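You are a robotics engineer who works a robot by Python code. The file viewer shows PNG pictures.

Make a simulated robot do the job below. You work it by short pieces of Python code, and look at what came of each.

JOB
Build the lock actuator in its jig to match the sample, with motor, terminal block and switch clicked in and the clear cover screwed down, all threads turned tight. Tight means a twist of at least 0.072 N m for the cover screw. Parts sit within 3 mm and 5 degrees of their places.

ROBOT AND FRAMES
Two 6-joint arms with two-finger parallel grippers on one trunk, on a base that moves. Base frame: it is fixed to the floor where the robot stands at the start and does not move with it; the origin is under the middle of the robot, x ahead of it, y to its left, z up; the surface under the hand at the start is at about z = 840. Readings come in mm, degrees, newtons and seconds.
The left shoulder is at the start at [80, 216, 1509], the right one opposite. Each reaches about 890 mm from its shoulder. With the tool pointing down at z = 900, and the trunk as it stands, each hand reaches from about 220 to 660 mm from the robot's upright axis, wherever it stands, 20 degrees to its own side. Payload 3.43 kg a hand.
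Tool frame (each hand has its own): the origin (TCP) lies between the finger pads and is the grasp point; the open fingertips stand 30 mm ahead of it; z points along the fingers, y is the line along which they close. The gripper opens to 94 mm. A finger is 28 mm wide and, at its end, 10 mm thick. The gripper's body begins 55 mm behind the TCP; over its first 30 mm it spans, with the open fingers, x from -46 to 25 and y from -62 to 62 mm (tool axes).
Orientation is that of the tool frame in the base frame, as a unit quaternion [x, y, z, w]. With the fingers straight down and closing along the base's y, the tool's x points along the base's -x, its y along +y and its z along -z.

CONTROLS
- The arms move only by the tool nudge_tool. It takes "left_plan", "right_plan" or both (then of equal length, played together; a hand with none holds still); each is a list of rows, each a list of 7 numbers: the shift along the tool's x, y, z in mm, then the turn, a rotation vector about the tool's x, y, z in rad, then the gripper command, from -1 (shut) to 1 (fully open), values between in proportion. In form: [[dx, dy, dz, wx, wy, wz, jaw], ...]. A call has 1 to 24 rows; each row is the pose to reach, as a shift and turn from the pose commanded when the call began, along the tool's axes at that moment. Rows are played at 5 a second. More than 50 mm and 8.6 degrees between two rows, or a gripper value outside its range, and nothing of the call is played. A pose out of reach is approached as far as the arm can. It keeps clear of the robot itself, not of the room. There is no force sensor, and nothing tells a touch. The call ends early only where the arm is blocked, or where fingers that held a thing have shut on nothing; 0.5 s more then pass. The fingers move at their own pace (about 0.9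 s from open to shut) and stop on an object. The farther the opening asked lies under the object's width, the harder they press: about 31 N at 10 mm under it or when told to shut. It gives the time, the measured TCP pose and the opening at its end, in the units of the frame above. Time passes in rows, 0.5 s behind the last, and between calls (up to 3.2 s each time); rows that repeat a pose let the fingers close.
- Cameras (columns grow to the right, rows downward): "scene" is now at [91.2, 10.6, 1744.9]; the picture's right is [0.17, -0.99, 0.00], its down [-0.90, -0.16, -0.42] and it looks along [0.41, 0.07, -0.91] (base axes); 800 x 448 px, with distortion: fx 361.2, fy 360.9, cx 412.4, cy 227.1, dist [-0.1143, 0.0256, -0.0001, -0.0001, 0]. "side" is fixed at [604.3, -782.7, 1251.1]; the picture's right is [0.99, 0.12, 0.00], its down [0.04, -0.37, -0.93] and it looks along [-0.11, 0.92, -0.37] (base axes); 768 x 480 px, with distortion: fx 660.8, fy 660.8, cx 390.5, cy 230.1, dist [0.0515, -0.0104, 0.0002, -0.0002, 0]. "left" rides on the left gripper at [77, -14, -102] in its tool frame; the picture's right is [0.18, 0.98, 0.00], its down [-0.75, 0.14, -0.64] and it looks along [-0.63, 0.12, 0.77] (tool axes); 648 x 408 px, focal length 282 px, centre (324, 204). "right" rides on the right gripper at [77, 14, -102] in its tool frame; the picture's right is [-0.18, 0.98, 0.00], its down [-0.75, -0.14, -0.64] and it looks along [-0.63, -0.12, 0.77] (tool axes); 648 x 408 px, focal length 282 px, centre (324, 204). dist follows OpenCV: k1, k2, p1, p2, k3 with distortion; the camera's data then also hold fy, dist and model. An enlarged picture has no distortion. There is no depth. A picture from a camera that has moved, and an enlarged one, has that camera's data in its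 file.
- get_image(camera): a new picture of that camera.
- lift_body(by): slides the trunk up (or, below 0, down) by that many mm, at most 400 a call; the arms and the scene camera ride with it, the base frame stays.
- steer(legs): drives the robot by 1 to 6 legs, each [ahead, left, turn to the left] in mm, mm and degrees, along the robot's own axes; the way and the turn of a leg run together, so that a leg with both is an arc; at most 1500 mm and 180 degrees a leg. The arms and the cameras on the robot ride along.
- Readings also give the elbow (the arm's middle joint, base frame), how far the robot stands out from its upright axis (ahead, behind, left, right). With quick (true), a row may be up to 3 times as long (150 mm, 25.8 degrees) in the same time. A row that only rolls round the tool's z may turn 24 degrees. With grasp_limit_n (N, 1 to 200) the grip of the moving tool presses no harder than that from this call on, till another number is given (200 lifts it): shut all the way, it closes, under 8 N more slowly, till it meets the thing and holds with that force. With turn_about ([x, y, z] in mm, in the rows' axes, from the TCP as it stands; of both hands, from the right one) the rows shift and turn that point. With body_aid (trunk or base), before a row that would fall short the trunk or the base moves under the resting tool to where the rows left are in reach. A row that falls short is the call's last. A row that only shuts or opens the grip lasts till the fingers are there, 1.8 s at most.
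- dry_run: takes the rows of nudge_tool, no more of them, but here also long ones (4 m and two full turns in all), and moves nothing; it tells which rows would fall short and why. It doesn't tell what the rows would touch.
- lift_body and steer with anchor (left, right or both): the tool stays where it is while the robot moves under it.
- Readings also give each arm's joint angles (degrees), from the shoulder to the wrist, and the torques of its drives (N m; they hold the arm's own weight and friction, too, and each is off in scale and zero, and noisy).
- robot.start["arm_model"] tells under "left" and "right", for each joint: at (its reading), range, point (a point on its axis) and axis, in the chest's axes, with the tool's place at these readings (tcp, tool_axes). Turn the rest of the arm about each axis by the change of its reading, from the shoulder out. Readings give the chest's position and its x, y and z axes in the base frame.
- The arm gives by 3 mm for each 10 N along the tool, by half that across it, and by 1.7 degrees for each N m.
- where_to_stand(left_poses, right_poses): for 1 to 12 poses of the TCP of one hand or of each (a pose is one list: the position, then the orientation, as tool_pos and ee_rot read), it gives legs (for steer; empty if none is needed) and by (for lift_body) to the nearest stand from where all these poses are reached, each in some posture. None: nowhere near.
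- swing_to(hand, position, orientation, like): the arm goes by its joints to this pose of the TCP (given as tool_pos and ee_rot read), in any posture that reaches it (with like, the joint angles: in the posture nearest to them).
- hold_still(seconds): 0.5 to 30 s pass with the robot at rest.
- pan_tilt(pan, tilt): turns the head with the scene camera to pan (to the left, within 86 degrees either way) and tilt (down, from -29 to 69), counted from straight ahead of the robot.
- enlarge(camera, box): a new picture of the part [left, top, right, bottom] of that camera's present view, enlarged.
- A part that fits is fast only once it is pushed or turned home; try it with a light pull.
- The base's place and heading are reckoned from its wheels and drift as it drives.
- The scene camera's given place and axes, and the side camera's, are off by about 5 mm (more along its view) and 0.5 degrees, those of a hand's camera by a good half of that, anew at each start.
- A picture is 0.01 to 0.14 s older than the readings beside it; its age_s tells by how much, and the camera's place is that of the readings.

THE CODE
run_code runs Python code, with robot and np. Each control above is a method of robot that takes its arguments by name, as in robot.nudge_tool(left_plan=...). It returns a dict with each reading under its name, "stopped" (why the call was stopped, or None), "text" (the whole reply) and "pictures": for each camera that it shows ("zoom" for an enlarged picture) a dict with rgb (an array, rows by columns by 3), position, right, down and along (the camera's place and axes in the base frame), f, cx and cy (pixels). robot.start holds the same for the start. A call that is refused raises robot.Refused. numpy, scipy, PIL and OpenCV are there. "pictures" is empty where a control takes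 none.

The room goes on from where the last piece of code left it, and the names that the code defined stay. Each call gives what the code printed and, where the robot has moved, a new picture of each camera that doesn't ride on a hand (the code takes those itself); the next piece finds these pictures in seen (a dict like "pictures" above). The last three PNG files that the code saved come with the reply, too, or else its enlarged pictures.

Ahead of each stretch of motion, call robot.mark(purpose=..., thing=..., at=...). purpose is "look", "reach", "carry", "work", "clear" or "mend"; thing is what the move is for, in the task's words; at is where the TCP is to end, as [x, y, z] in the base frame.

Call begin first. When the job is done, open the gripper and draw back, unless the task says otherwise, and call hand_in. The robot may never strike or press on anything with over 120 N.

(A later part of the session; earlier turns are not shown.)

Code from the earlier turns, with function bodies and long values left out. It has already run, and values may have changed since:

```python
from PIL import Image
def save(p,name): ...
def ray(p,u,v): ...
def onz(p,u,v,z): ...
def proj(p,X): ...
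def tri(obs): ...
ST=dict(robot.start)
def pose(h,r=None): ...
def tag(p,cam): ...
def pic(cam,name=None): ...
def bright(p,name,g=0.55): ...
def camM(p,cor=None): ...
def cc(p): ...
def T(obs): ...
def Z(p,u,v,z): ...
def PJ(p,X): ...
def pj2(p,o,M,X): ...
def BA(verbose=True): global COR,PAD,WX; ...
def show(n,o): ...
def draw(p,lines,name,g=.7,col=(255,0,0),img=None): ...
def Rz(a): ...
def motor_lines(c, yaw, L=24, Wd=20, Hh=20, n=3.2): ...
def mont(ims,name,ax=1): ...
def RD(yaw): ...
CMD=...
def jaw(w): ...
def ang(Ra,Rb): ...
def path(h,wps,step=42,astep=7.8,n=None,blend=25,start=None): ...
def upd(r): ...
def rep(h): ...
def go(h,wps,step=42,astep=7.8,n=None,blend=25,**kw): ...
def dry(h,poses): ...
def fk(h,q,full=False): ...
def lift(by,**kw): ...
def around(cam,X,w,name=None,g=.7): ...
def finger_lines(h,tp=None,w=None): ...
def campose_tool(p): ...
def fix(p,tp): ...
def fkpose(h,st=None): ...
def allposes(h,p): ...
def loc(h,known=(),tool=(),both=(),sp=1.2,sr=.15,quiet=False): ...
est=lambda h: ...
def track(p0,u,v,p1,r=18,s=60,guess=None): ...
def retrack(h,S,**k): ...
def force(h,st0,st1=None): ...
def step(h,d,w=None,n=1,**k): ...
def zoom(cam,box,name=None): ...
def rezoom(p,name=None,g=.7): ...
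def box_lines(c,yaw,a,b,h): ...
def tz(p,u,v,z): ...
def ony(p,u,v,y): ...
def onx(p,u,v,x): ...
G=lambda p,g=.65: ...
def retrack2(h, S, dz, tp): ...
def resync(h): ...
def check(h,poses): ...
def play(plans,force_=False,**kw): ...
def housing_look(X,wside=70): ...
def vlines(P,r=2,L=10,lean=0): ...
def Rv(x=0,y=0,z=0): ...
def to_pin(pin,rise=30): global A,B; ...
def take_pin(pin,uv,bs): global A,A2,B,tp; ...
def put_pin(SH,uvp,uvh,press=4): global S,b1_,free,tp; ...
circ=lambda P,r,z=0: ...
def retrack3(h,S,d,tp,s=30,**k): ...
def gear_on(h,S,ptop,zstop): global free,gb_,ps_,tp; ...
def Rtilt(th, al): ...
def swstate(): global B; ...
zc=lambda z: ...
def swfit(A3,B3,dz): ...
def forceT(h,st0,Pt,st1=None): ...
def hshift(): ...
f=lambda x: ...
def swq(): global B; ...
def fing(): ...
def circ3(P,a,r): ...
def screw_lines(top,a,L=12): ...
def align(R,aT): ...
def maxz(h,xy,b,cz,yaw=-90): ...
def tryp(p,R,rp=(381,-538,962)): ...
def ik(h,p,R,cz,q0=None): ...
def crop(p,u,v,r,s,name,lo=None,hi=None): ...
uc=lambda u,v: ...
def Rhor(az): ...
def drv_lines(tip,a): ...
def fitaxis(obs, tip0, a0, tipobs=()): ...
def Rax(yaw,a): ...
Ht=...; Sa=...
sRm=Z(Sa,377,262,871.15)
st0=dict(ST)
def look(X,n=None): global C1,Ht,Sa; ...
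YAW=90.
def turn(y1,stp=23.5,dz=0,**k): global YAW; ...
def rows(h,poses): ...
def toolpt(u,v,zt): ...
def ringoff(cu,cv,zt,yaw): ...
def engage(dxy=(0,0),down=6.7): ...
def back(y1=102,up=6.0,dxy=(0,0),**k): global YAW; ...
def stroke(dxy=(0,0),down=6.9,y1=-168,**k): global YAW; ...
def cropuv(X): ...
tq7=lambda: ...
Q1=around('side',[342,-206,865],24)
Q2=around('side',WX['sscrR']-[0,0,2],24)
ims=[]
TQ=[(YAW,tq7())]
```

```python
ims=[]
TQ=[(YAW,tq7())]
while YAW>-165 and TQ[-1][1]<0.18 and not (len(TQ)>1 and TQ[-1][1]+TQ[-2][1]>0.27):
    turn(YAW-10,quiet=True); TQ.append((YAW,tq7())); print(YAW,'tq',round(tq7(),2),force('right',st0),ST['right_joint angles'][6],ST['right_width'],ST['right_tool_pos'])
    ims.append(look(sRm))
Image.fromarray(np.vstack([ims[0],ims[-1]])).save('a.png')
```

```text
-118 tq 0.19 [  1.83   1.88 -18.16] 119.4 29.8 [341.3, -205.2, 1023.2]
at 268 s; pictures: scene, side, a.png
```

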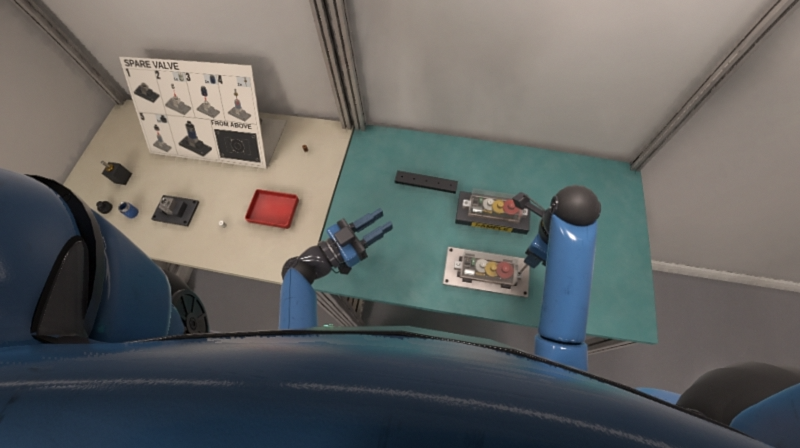

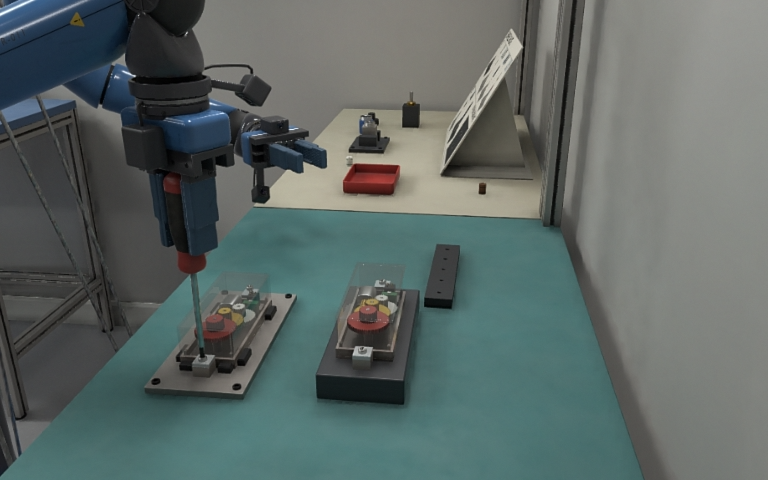

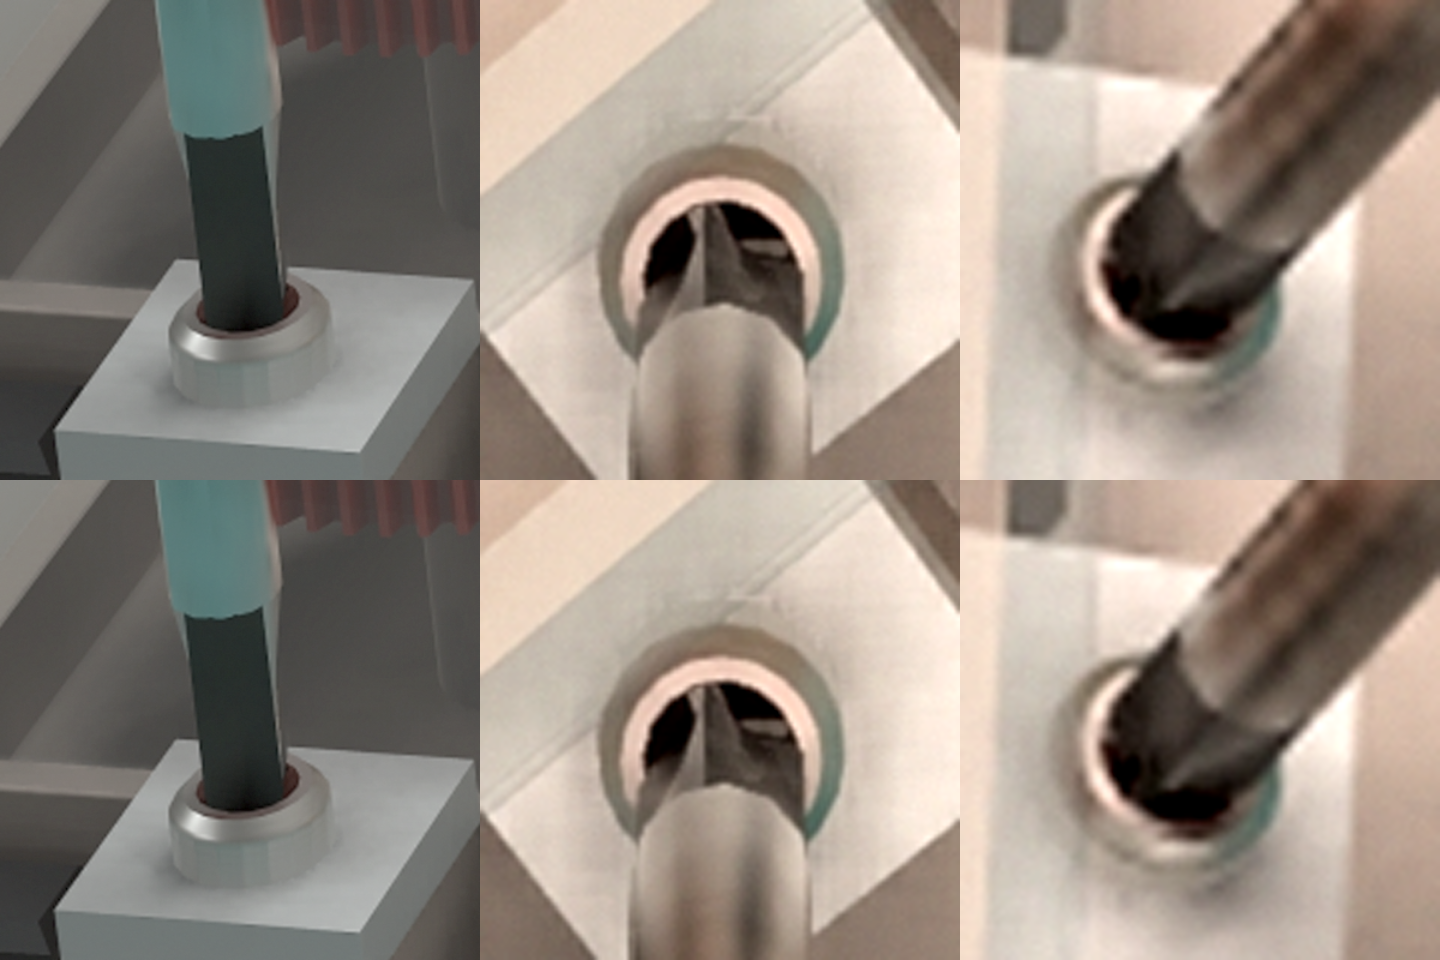

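```python
def avg(n=3):
    v=[tq7()]
    for i in range(n):
        r=robot.hold_still(seconds=0.5); upd(r); v.append(tq7())
    print(np.round(v,2),'mean',round(np.mean(v),3),ST['right_joint angles'][6]); return np.mean(v)
avg(3)
```

```text
[0.19 0.12 0.08 0.21] mean 0.15 119.7
at 269 s; pictures: scene, side
```

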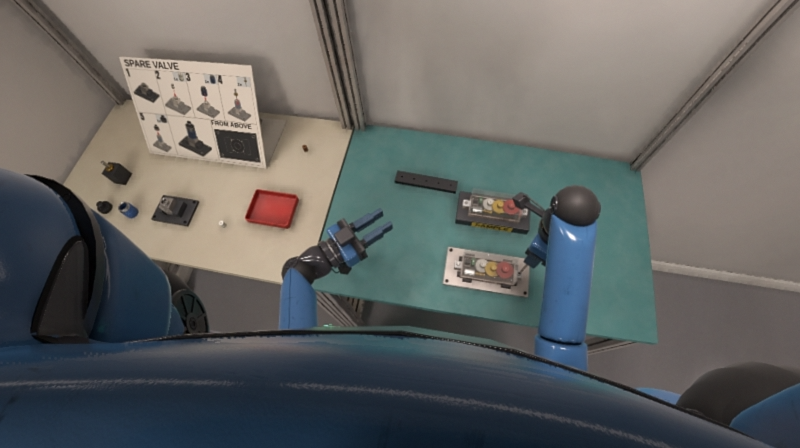

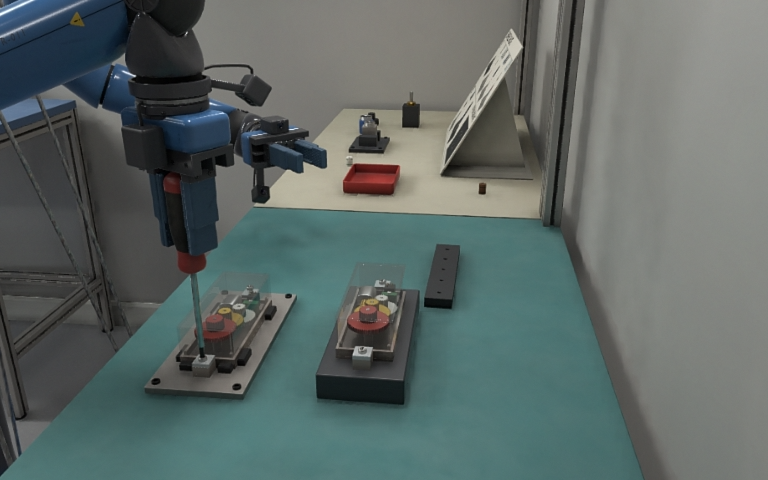

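```python
turn(YAW-6); avg(2); look(sRm,'a.png');
```

```text
right t 269.8 pos [ 342.1 -205.3 1023.9] err [1.25 3.   6.1 ] rot err [-0.41  0.04  0.31] w 29.8 tq [0.83, 3.08, -0.58, 4.27, 0.14, 0.38, 0.27]
[0.15 0.25 0.16] mean 0.187 125.7
at 271 s; pictures: scene, side, a.png
```

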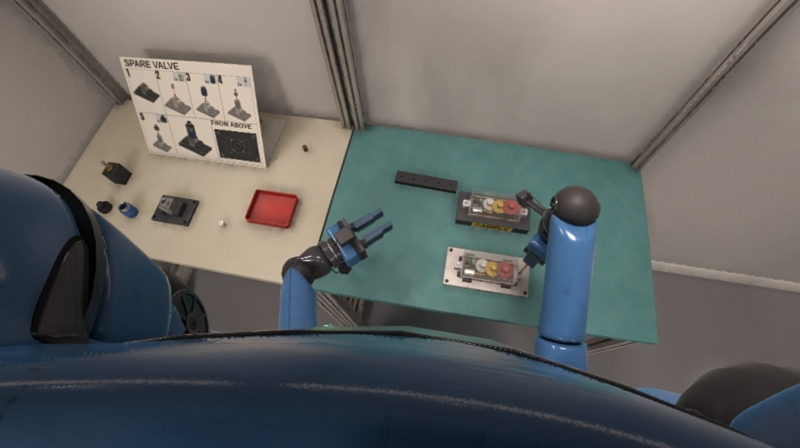

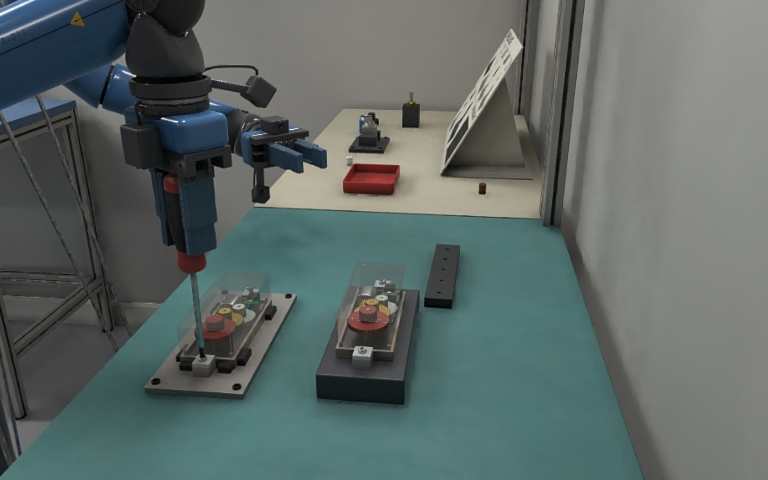

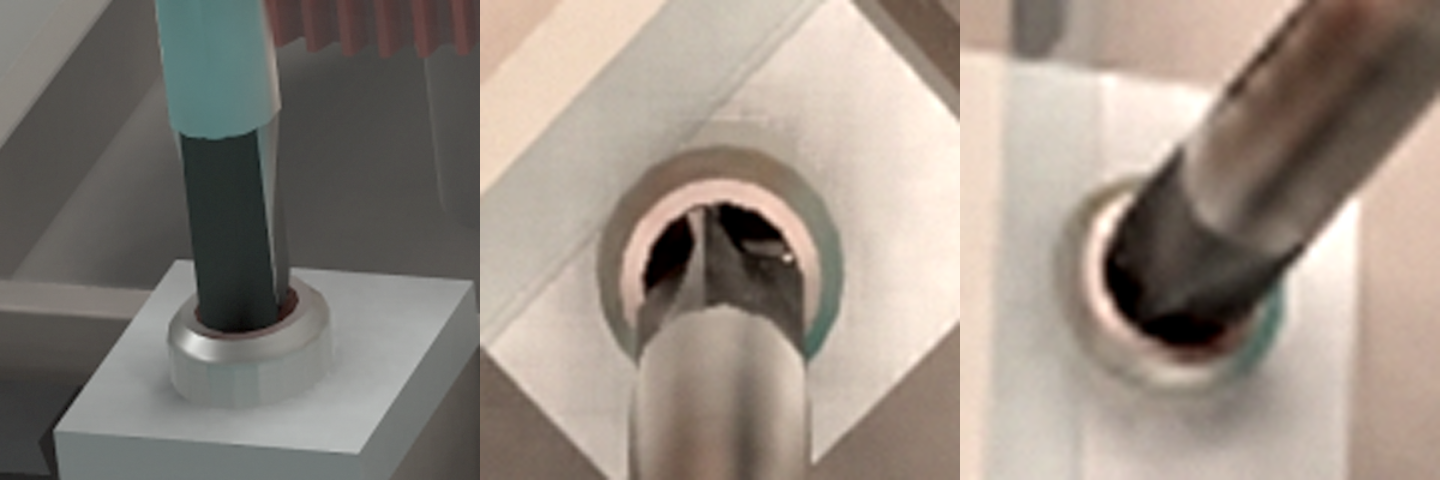

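```python
sL=np.array([341.7,-47.3,871.0])
robot.mark(purpose='carry',thing='screwdriver',at=list(sL+[0,0,165]))
c=CMD['right'][0].copy()
play({'right':[[c+[0,0,4],RD(YAW+0.6),0],[c+[0,0,12],RD(YAW+0.6),0]]}); YAW+=0.6
look(sRm,'a.png')
c=CMD['right'][0].copy()
pp=path('right',[(c+[12,-8,6],None,None),((398,-222,1039),None,None),((398,-34,1039),None,None),((356,-41,1038),None,None),((343,-50,1036),None,None)],n=16,blend=30,step=25)
wv=np.ones(16); wv[0]=.5; wv[-1]=.45; wv=np.cumsum(wv)/wv.sum()
pr_=[[p[0],RD(YAW+(180-YAW)*f_),0] for p,f_ in zip(pp,wv)]
for p in pr_: print(p[0])
t_=robot.dry_run(right_plan=rows('right',pr_))['text']; print(t_)
```

```text
right t 271.6 pos [ 340.7 -206.2 1030.6] err [-0.15  2.1   0.8 ] rot err [ 0.1   0.05 -0.14] w 29.8 tq [1.05, 6.68, -0.85, 10.59, -0.13, -0.07, 0.24]
[ 349.6  -213.93 1034.01]
[ 368.87 -218.32 1036.94]
[ 387.08 -218.51 1038.23]
[ 396.64 -208.85 1038.9 ]
[ 398.   -189.88 1039.  ]
[ 398.   -169.37 1039.  ]
[ 398.   -148.85 1039.  ]
[ 398.   -128.33 1039.  ]
[ 398.   -107.81 1039.  ]
[ 398.    -87.29 1039.  ]
[ 398.    -66.78 1039.  ]
[ 397.05  -47.37 1038.98]
[ 387.89  -37.68 1038.76]
[ 369.62  -38.73 1038.32]
[ 350.54  -44.81 1037.15]
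[ 343.  -50. 1036.]
every row is in reach
at 272 s; pictures: scene, side, a.png
```

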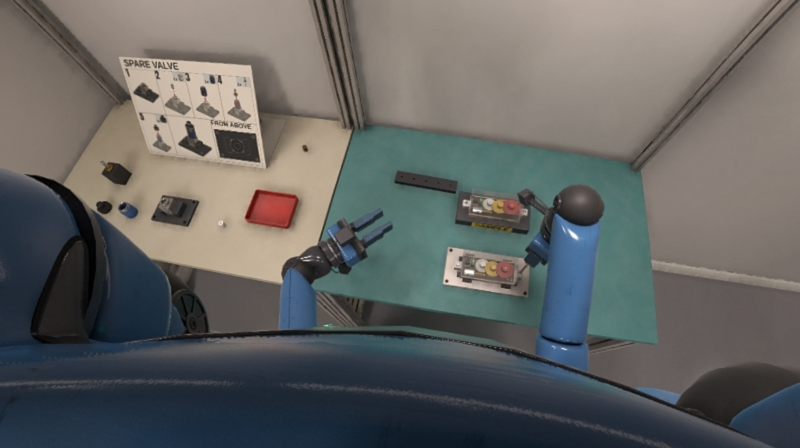

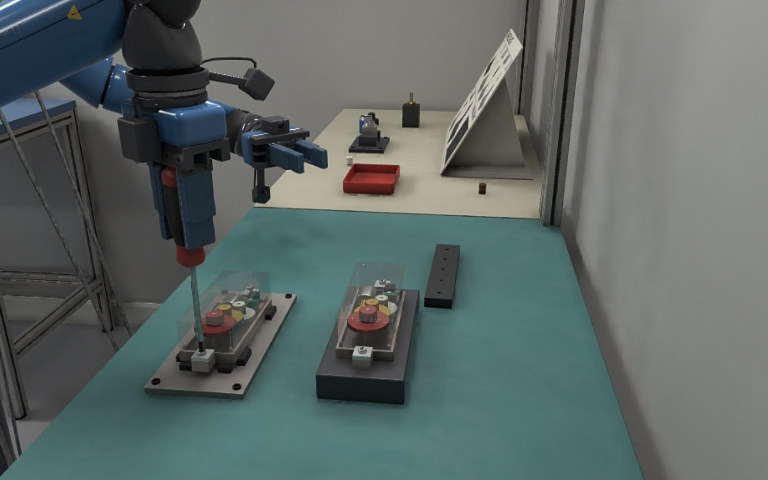

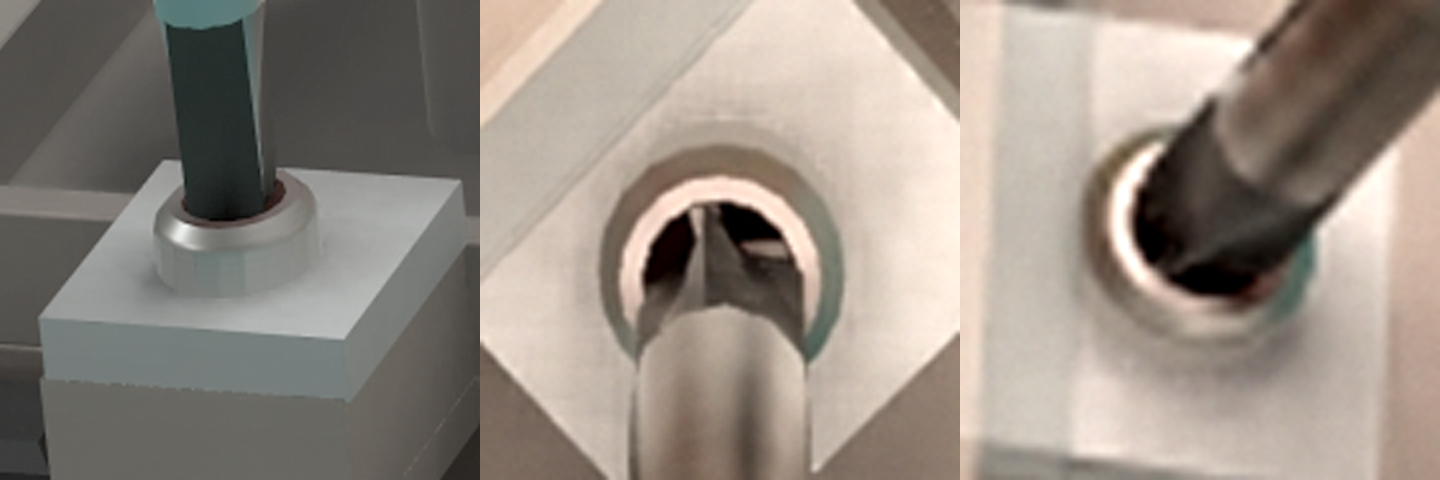

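```python
Q1=around('side',[342,-190,865],110,'a.png'); Q2=around('side',[342,-90,870],110,'b.png')
```

```text
at 272 s; pictures: a.png, b.png
```

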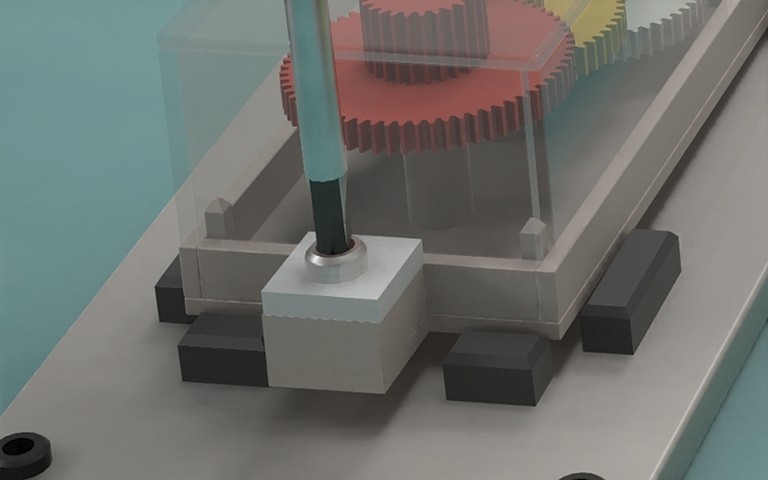

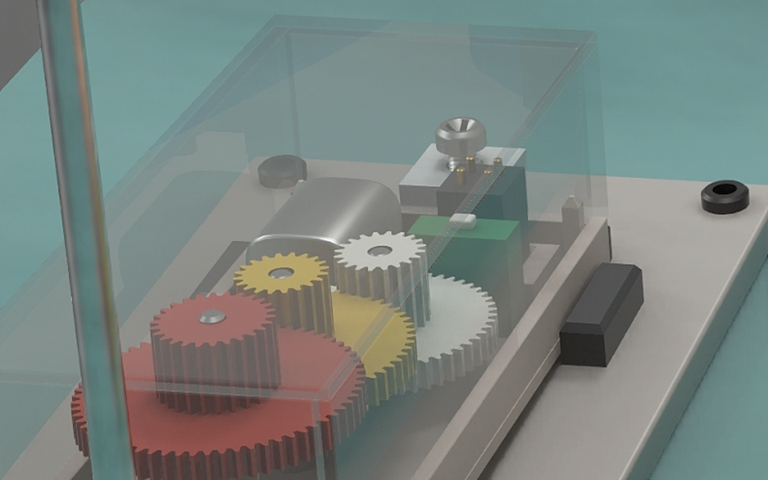

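```python
c=CMD['right'][0].copy()
robot.mark(purpose='mend',thing='lock actuator',at=list(c-[0,0,9]))
play({'right':[[c-[0,0,3],RD(YAW),0],[c-[0,0,6],RD(YAW),0],[c-[0,0,8],RD(YAW),0],[c-[0,0,9],RD(YAW),0],[c-[0,0,9],RD(YAW+3.5),0]]}); YAW+=3.5
print('tq',tq7(),force('right',st0))
look(sRm,'a.png'); Q1=around('side',[342,-190,865],110,'b.png')
```

```text
right t 272.8 pos [ 340.8 -205.  1022.8] err [-0.05  3.3   2.  ] rot err [-0.47  0.13 -0.35] w 29.8 tq [1.01, 5.33, -1.41, 7.01, 0.56, 0.0, 0.02]
tq -0.09999999999999999 [ 0.37  1.94 -7.96]
at 273 s; pictures: scene, side, a.png, b.png
```

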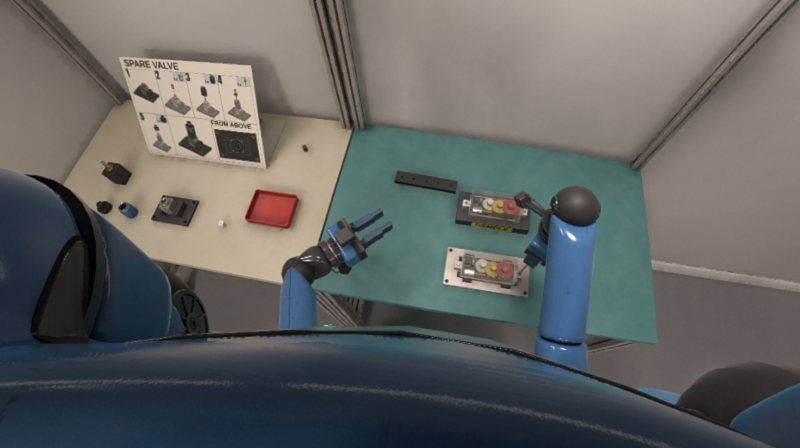

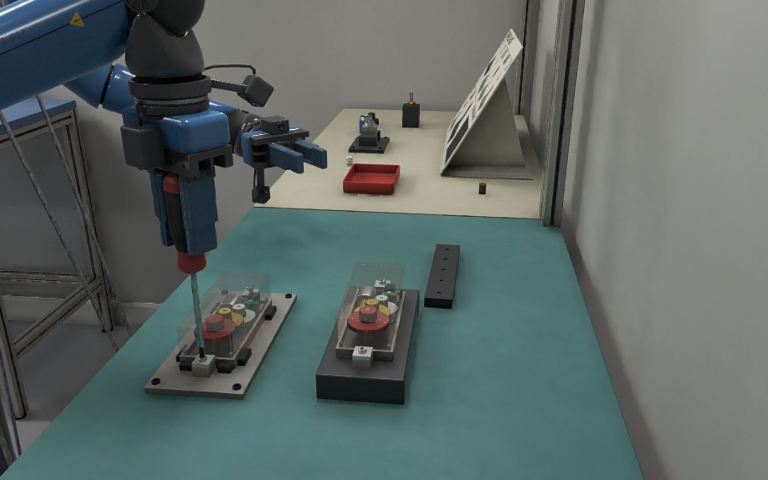

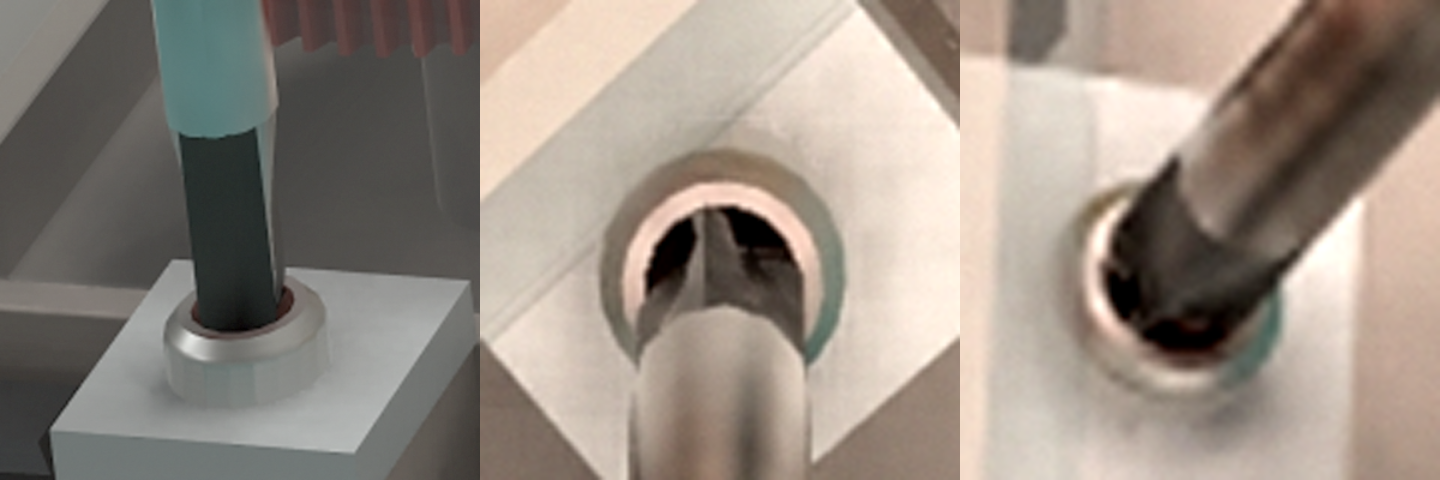

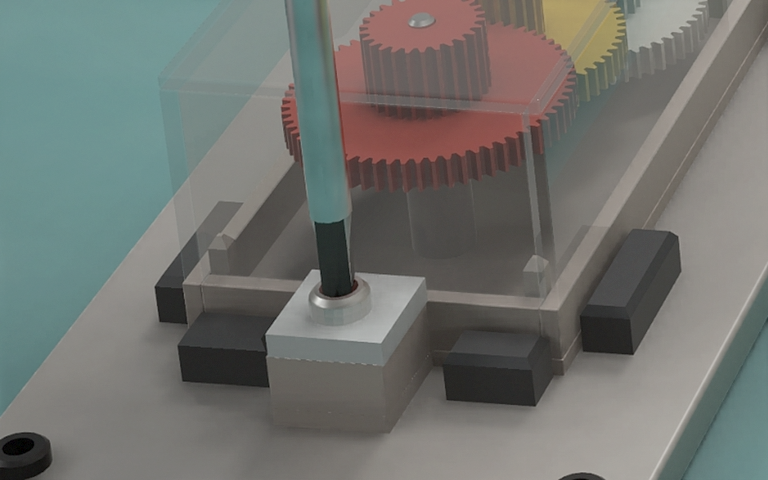

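```python
c=CMD['right'][0].copy()
robot.mark(purpose='clear',thing='cover screw',at=list(c+[0,0,9]))
play({'right':[[c+[0.3,-0.5,2.2],RD(YAW),0],[c+[0.3,-0.5,4.6],RD(YAW),0]]})
print('tq',tq7(),force('right',st0))
look(sRm,'a.png');
```

```text
right t 273.6 pos [ 342.  -204.3 1025.5] err [0.85 4.5  0.1 ] rot err [-0.06  0.1  -0.26] w 29.8 tq [1.53, 7.13, -0.85, 9.68, 0.22, 0.08, 0.1]
tq -0.01999999999999999 [ 0.6   0.22 -0.33]
at 274 s; pictures: scene, side, a.png
```

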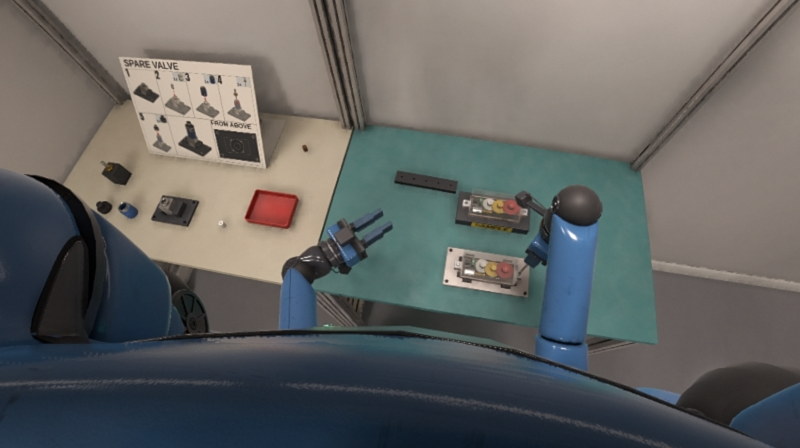

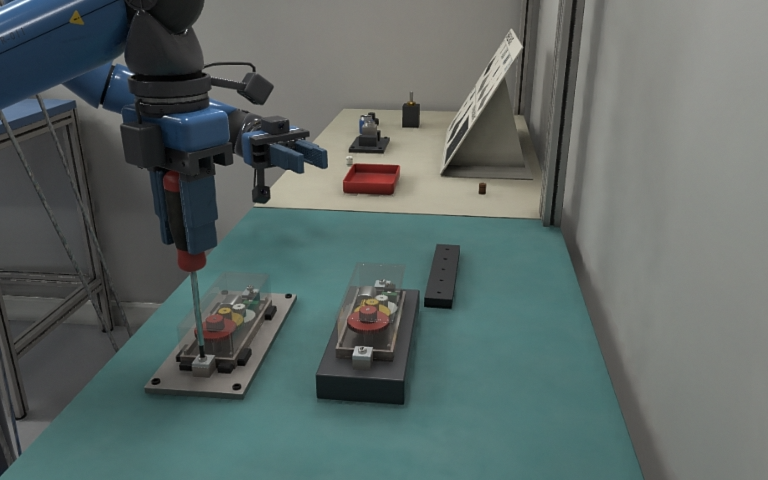

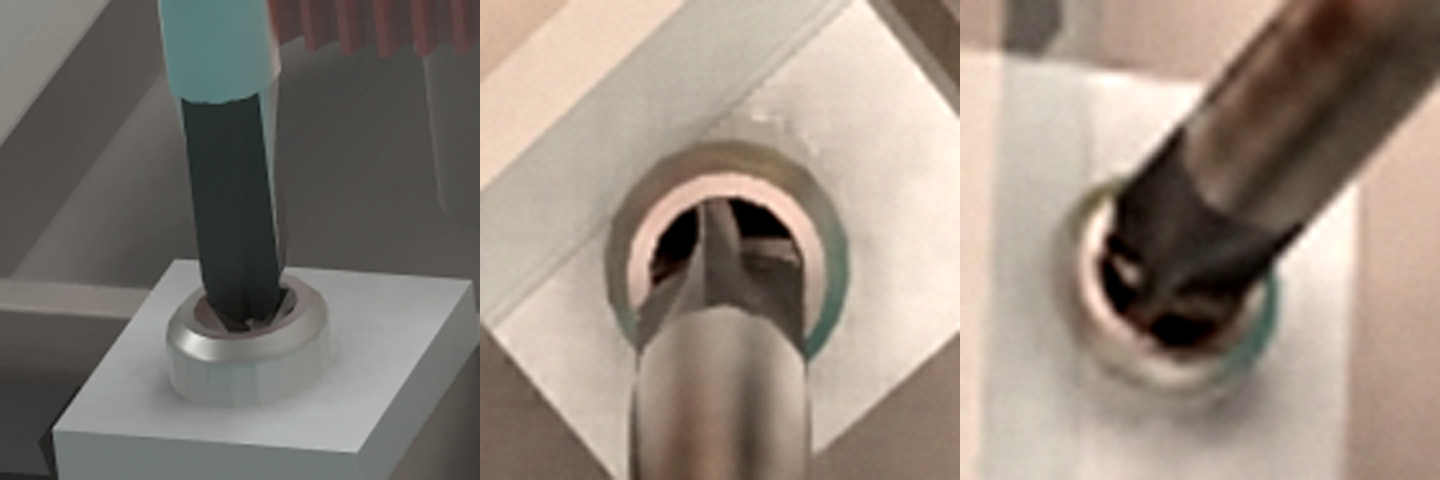

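```python
robot.mark(purpose='carry',thing='screwdriver',at=list(sL+[0,0,165]))
c=CMD['right'][0].copy(); c1=c+[0,-1,7]
pp=path('right',[(c1+[12,-8,4],None,None),((398,-222,1039),None,None),((398,-34,1039),None,None),((356,-41,1038),None,None),((343,-50,1035),None,None)],n=16,blend=30,step=25,start=[c1,CMD['right'][1],0])
pr_=[[c1,RD(YAW),0]]+[[p[0],RD(YAW+(180-YAW)*f_),0] for p,f_ in zip(pp,wv)]
t_=robot.dry_run(right_plan=rows('right',pr_))['text']; print(t_)
if 'every row' in t_:
    play({'right':pr_},quick=True); YAW=180.
    print(ST['right_joint angles'])
    look(sL,'a.png'); bright(Sa,'b.png',.8); bright(Ht,'c.png',.8)
```

```text
every row is in reach
right t 277.5 pos [ 345.2  -45.9 1035. ] err [2.2 4.1 0. ] rot err [ 0.    0.23 -0.11] w 29.8 tq [0.82, 8.13, -1.01, 9.83, 0.1, 0.09, 0.14]
[-27.5, 3.7, 0.0, 109.7, 0.0, -113.5, -152.3]
at 277 s; pictures: scene, side, a.png, b.png, c.png
```

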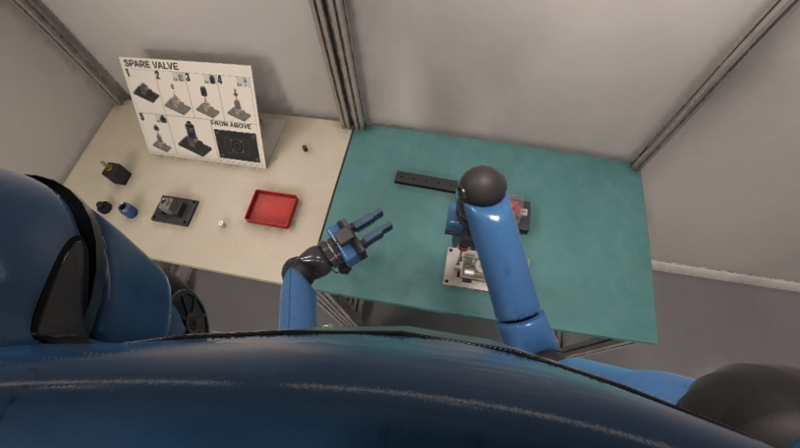

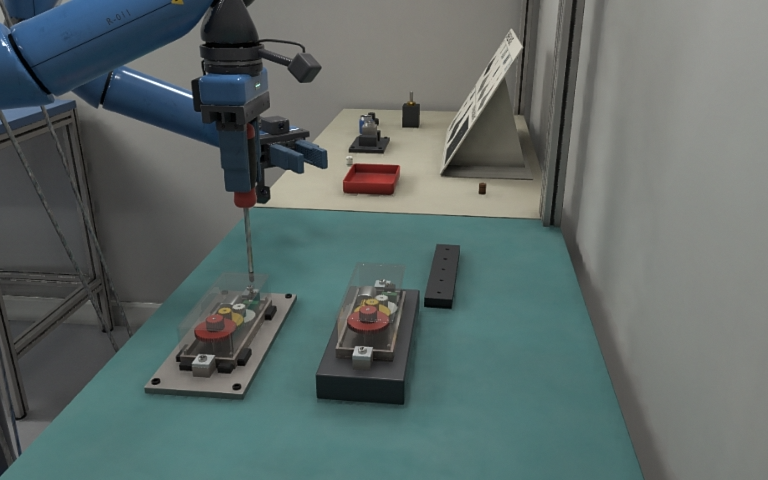

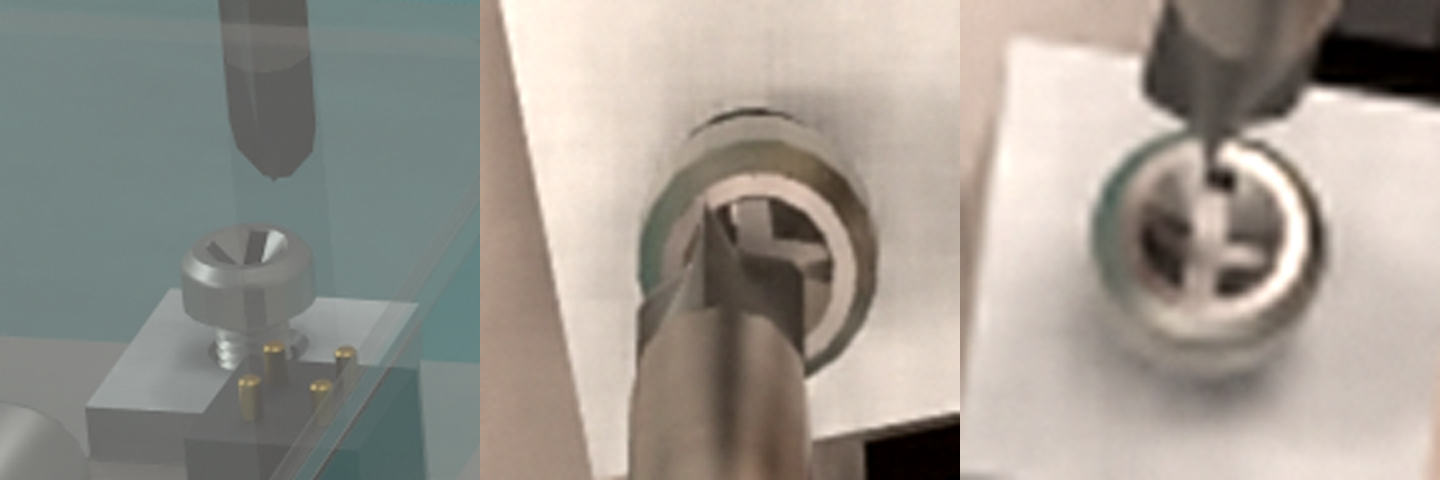

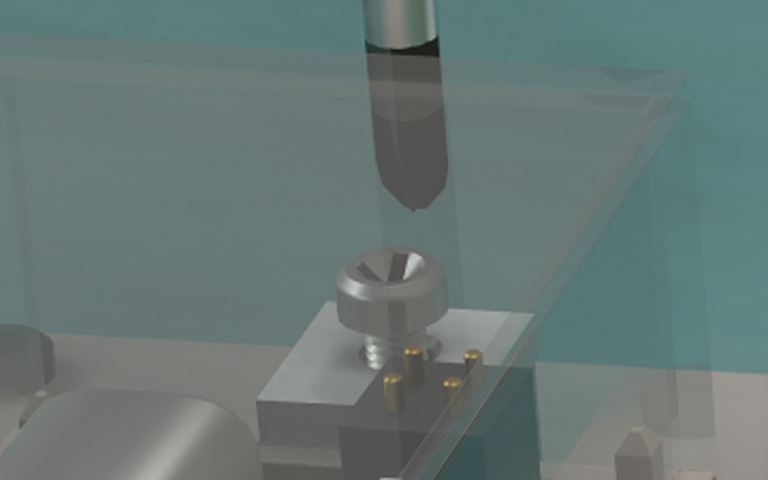

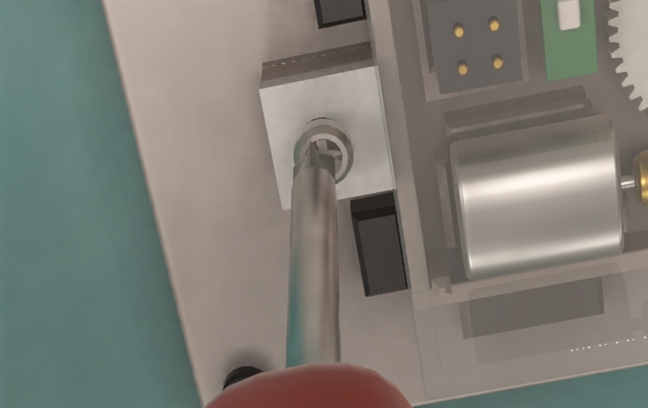

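```python
ref=toolpt(254+242/4,90+279/4,155.5); print(ref)
sLm=Z(Sa,391,265,871.0); print(sLm)
best=None
for hgt in np.arange(3,8,.1):
    d=ringoff(279,270,158.5+hgt,180); X=sLm-d+[0,0,hgt]; e=np.linalg.norm(PJ(Sa,X)-[413.5,210])
    if best is None or e<best[0]: best=(e,hgt,d)
print(best)
e,hgt,d=best
robot.mark(purpose='work',thing='cover screw',at=list(sLm+[0,0,151]))
st0=dict(ST); c,R,_=CMD['right']
play({'right':[[c+d-[0,0,2.5],R,0],[c+d-[0,0,hgt+0.3],R,0]]})
print(force('right',st0)); look(sLm,'a.png');
```

```text
[  0.28   0.16 155.5 ]
[342.32 -47.83 871.  ]
(np.float64(3.0093794858895646), np.float64(4.700000000000001), array([-2.22, -0.98,  0.  ]))
right t 278.4 pos [ 340.9  -47.3 1028.6] err [ 0.12  3.68 -1.4 ] rot err [-0.11  0.11 -0.23] w 29.8 tq [1.23, 9.2, -0.62, 9.53, 0.13, -0.03, 0.1]
[-0.23 -0.21  0.63]
at 278 s; pictures: scene, side, a.png
```

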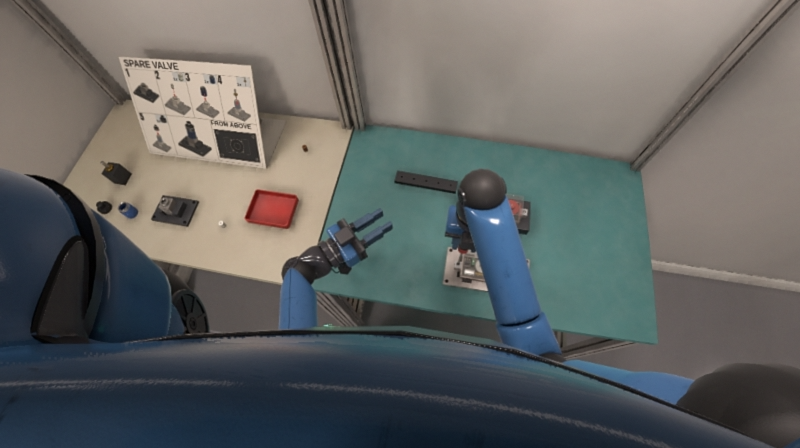

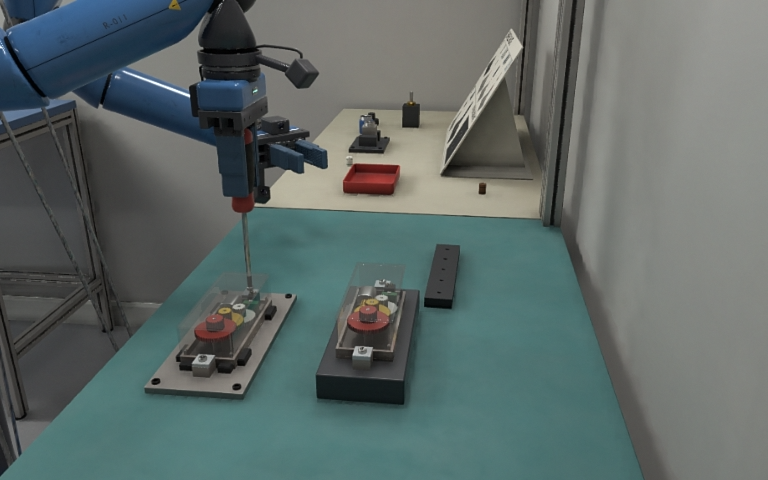

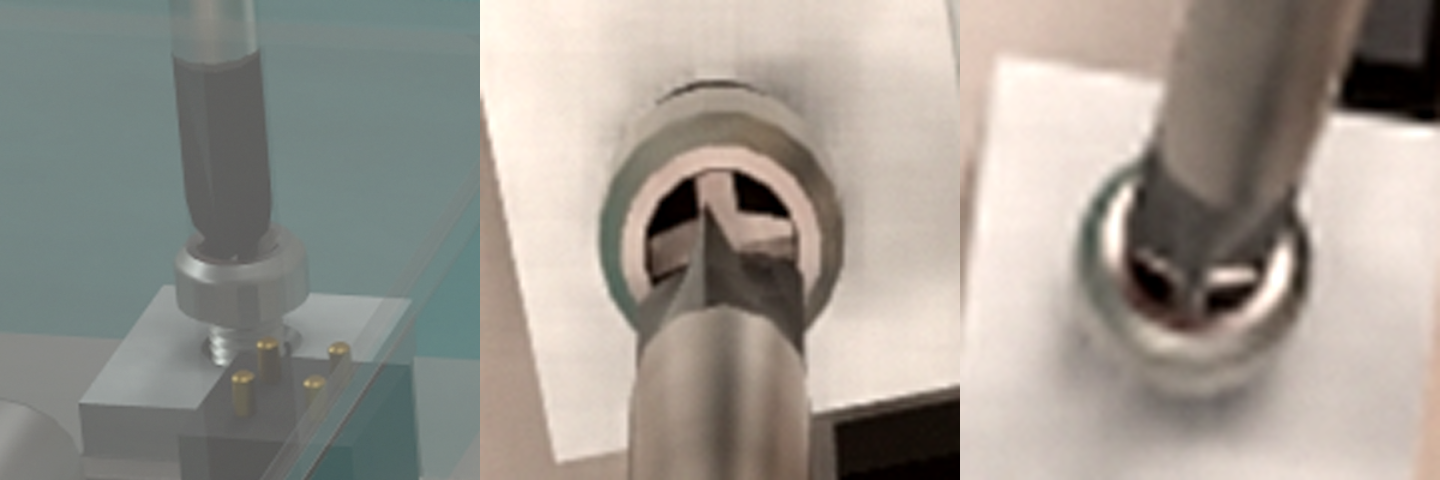

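```python
print(ringoff(241,246,157.3,180))
c,R,_=CMD['right']; c1=c+[0.5,0,-4.2]
ps=[[c+[0.5,0,-2],R,0],[c1,R,0]]+[[c1,RD(y),0] for y in [172,157]+list(np.linspace(157,-141,14)[1:])]
t_=robot.dry_run(right_plan=rows('right',ps))['text']; print(t_)
if 'every row' in t_:
    play({'right':ps}); YAW=-141.
    print('tq',tq7(),force('right',st0),ST['right_joint angles']); look(sLm,'a.png')
```

```text
[ 0.61 -0.08  0.  ]
every row is in reach
right t 282.2 pos [ 343.2  -47.7 1026.5] err [1.92 3.28 0.7 ] rot err [-0.08  0.22 -0.21] w 29.8 tq [1.13, 8.57, -1.36, 8.62, 0.0, 0.05, 0.05]
tq -0.06999999999999999 [ 0.39 -0.46 -2.21] [-27.4, 2.9, 0.0, 108.9, 0.1, -112.0, 168.7]
at 282 s; pictures: scene, side, a.png
```

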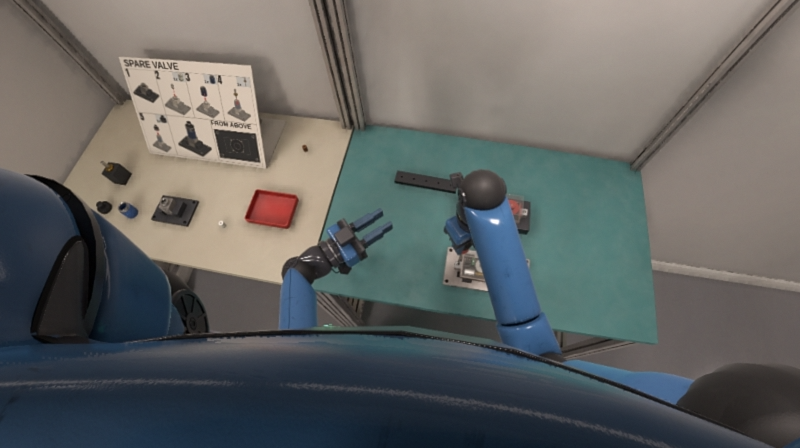

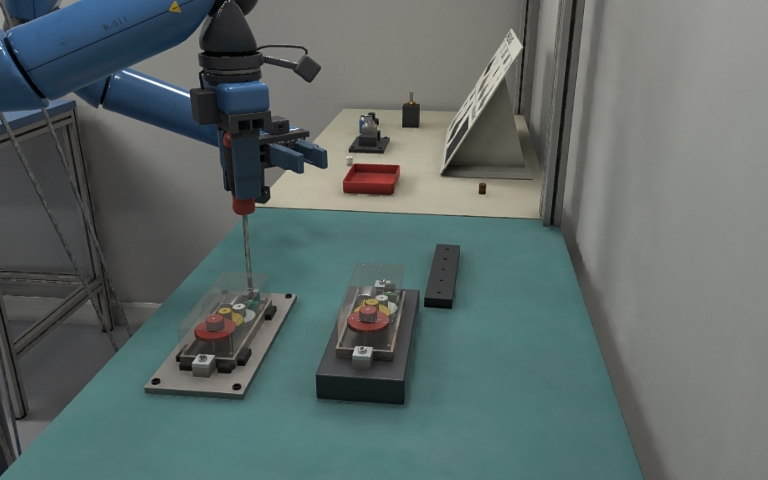

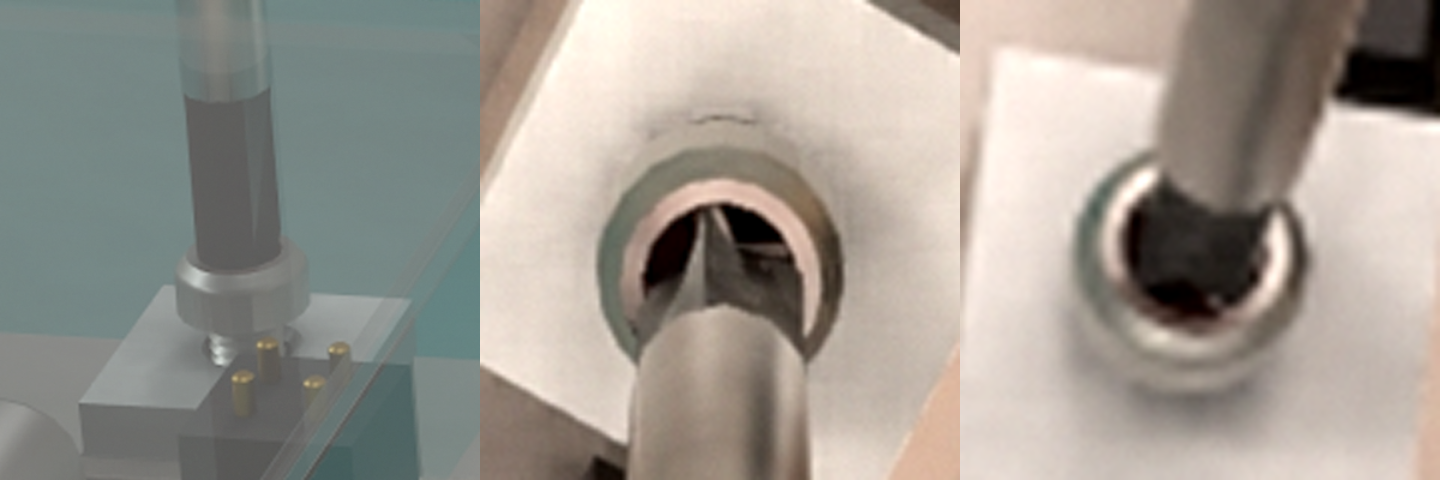

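```python
back(y1=129,up=5.3); look(sLm,'a.png');
```

```text
right t 285.4 pos [ 341.9  -47.1 1031.6] err [0.62 3.88 0.5 ] rot err [-0.05 -0.1   0.18] w 29.8 tq [1.56, 8.85, -0.52, 10.31, 0.11, -0.03, 0.13]
at 285 s; pictures: scene, side, a.png
```

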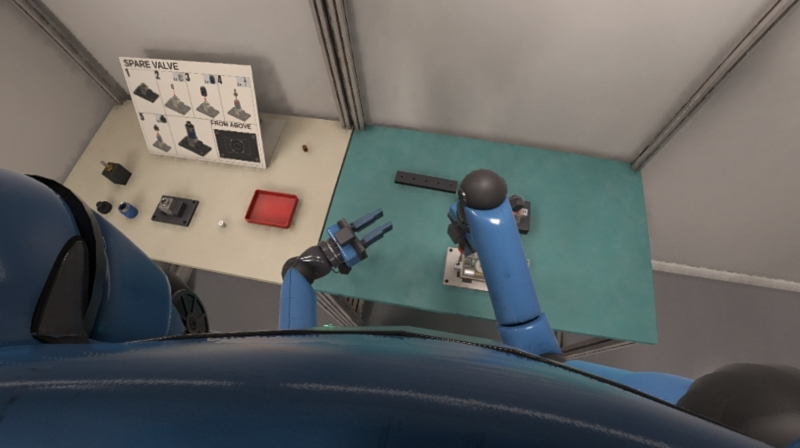

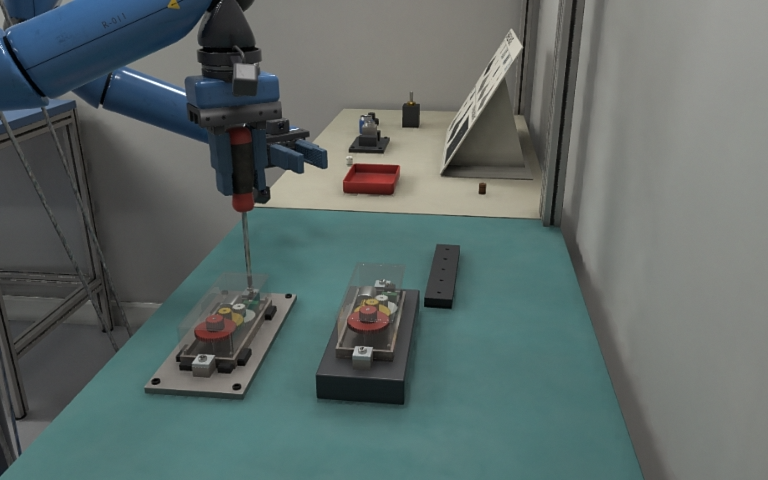

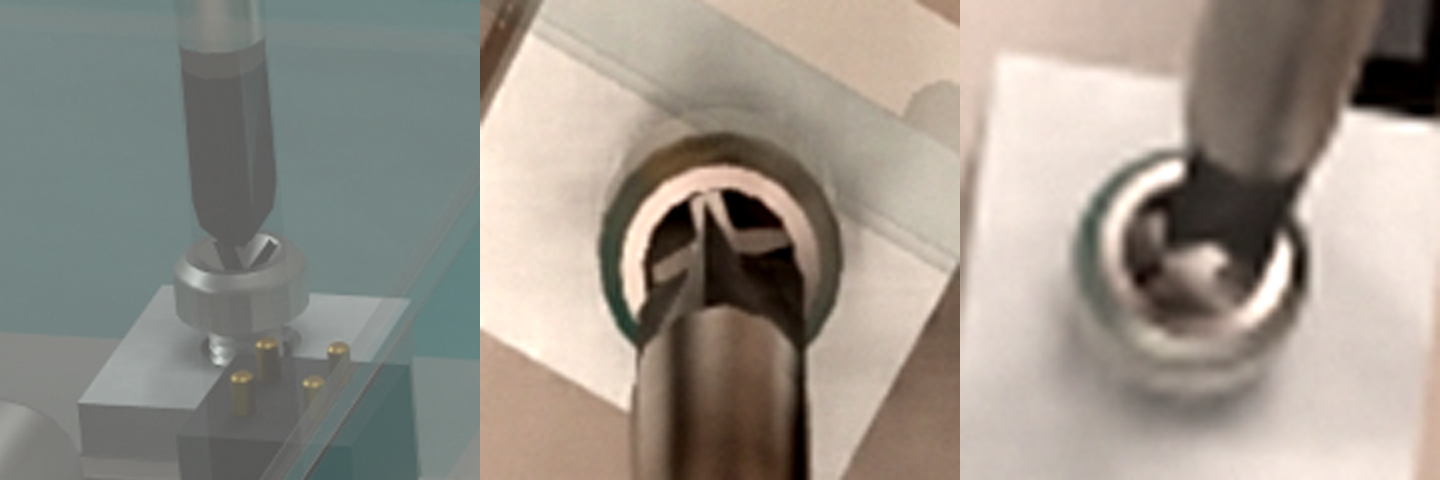

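```python
print(ringoff(240,265,159.5,129))
stroke((-0.1,0.2),7.0,y1=-141); i1=look(sLm)
back(y1=129,up=6.2); i2=look(sLm)
Image.fromarray(np.vstack([i1,i2])).save('a.png')
```

```text
[-0.27  0.66  0.  ]
right t 288.6 pos [ 341.4  -46.5 1026.1] err [0.22 4.28 2.  ] rot err [-0.15  0.07 -0.21] w 29.8 tq [0.32, 7.07, -0.96, 7.03, 0.09, 0.07, 0.21]
[ 0.17  0.3  -7.12] [-27.6, 2.8, 0.0, 108.9, -0.2, -111.8, 168.8]
right t 291.7 pos [ 341.4  -48.3 1030.4] err [0.22 2.48 0.1 ] rot err [ 0.16 -0.2  -0.18] w 29.8 tq [1.39, 8.71, -0.79, 9.92, 0.08, 0.03, 0.0]
at 292 s; pictures: scene, side, a.png
```

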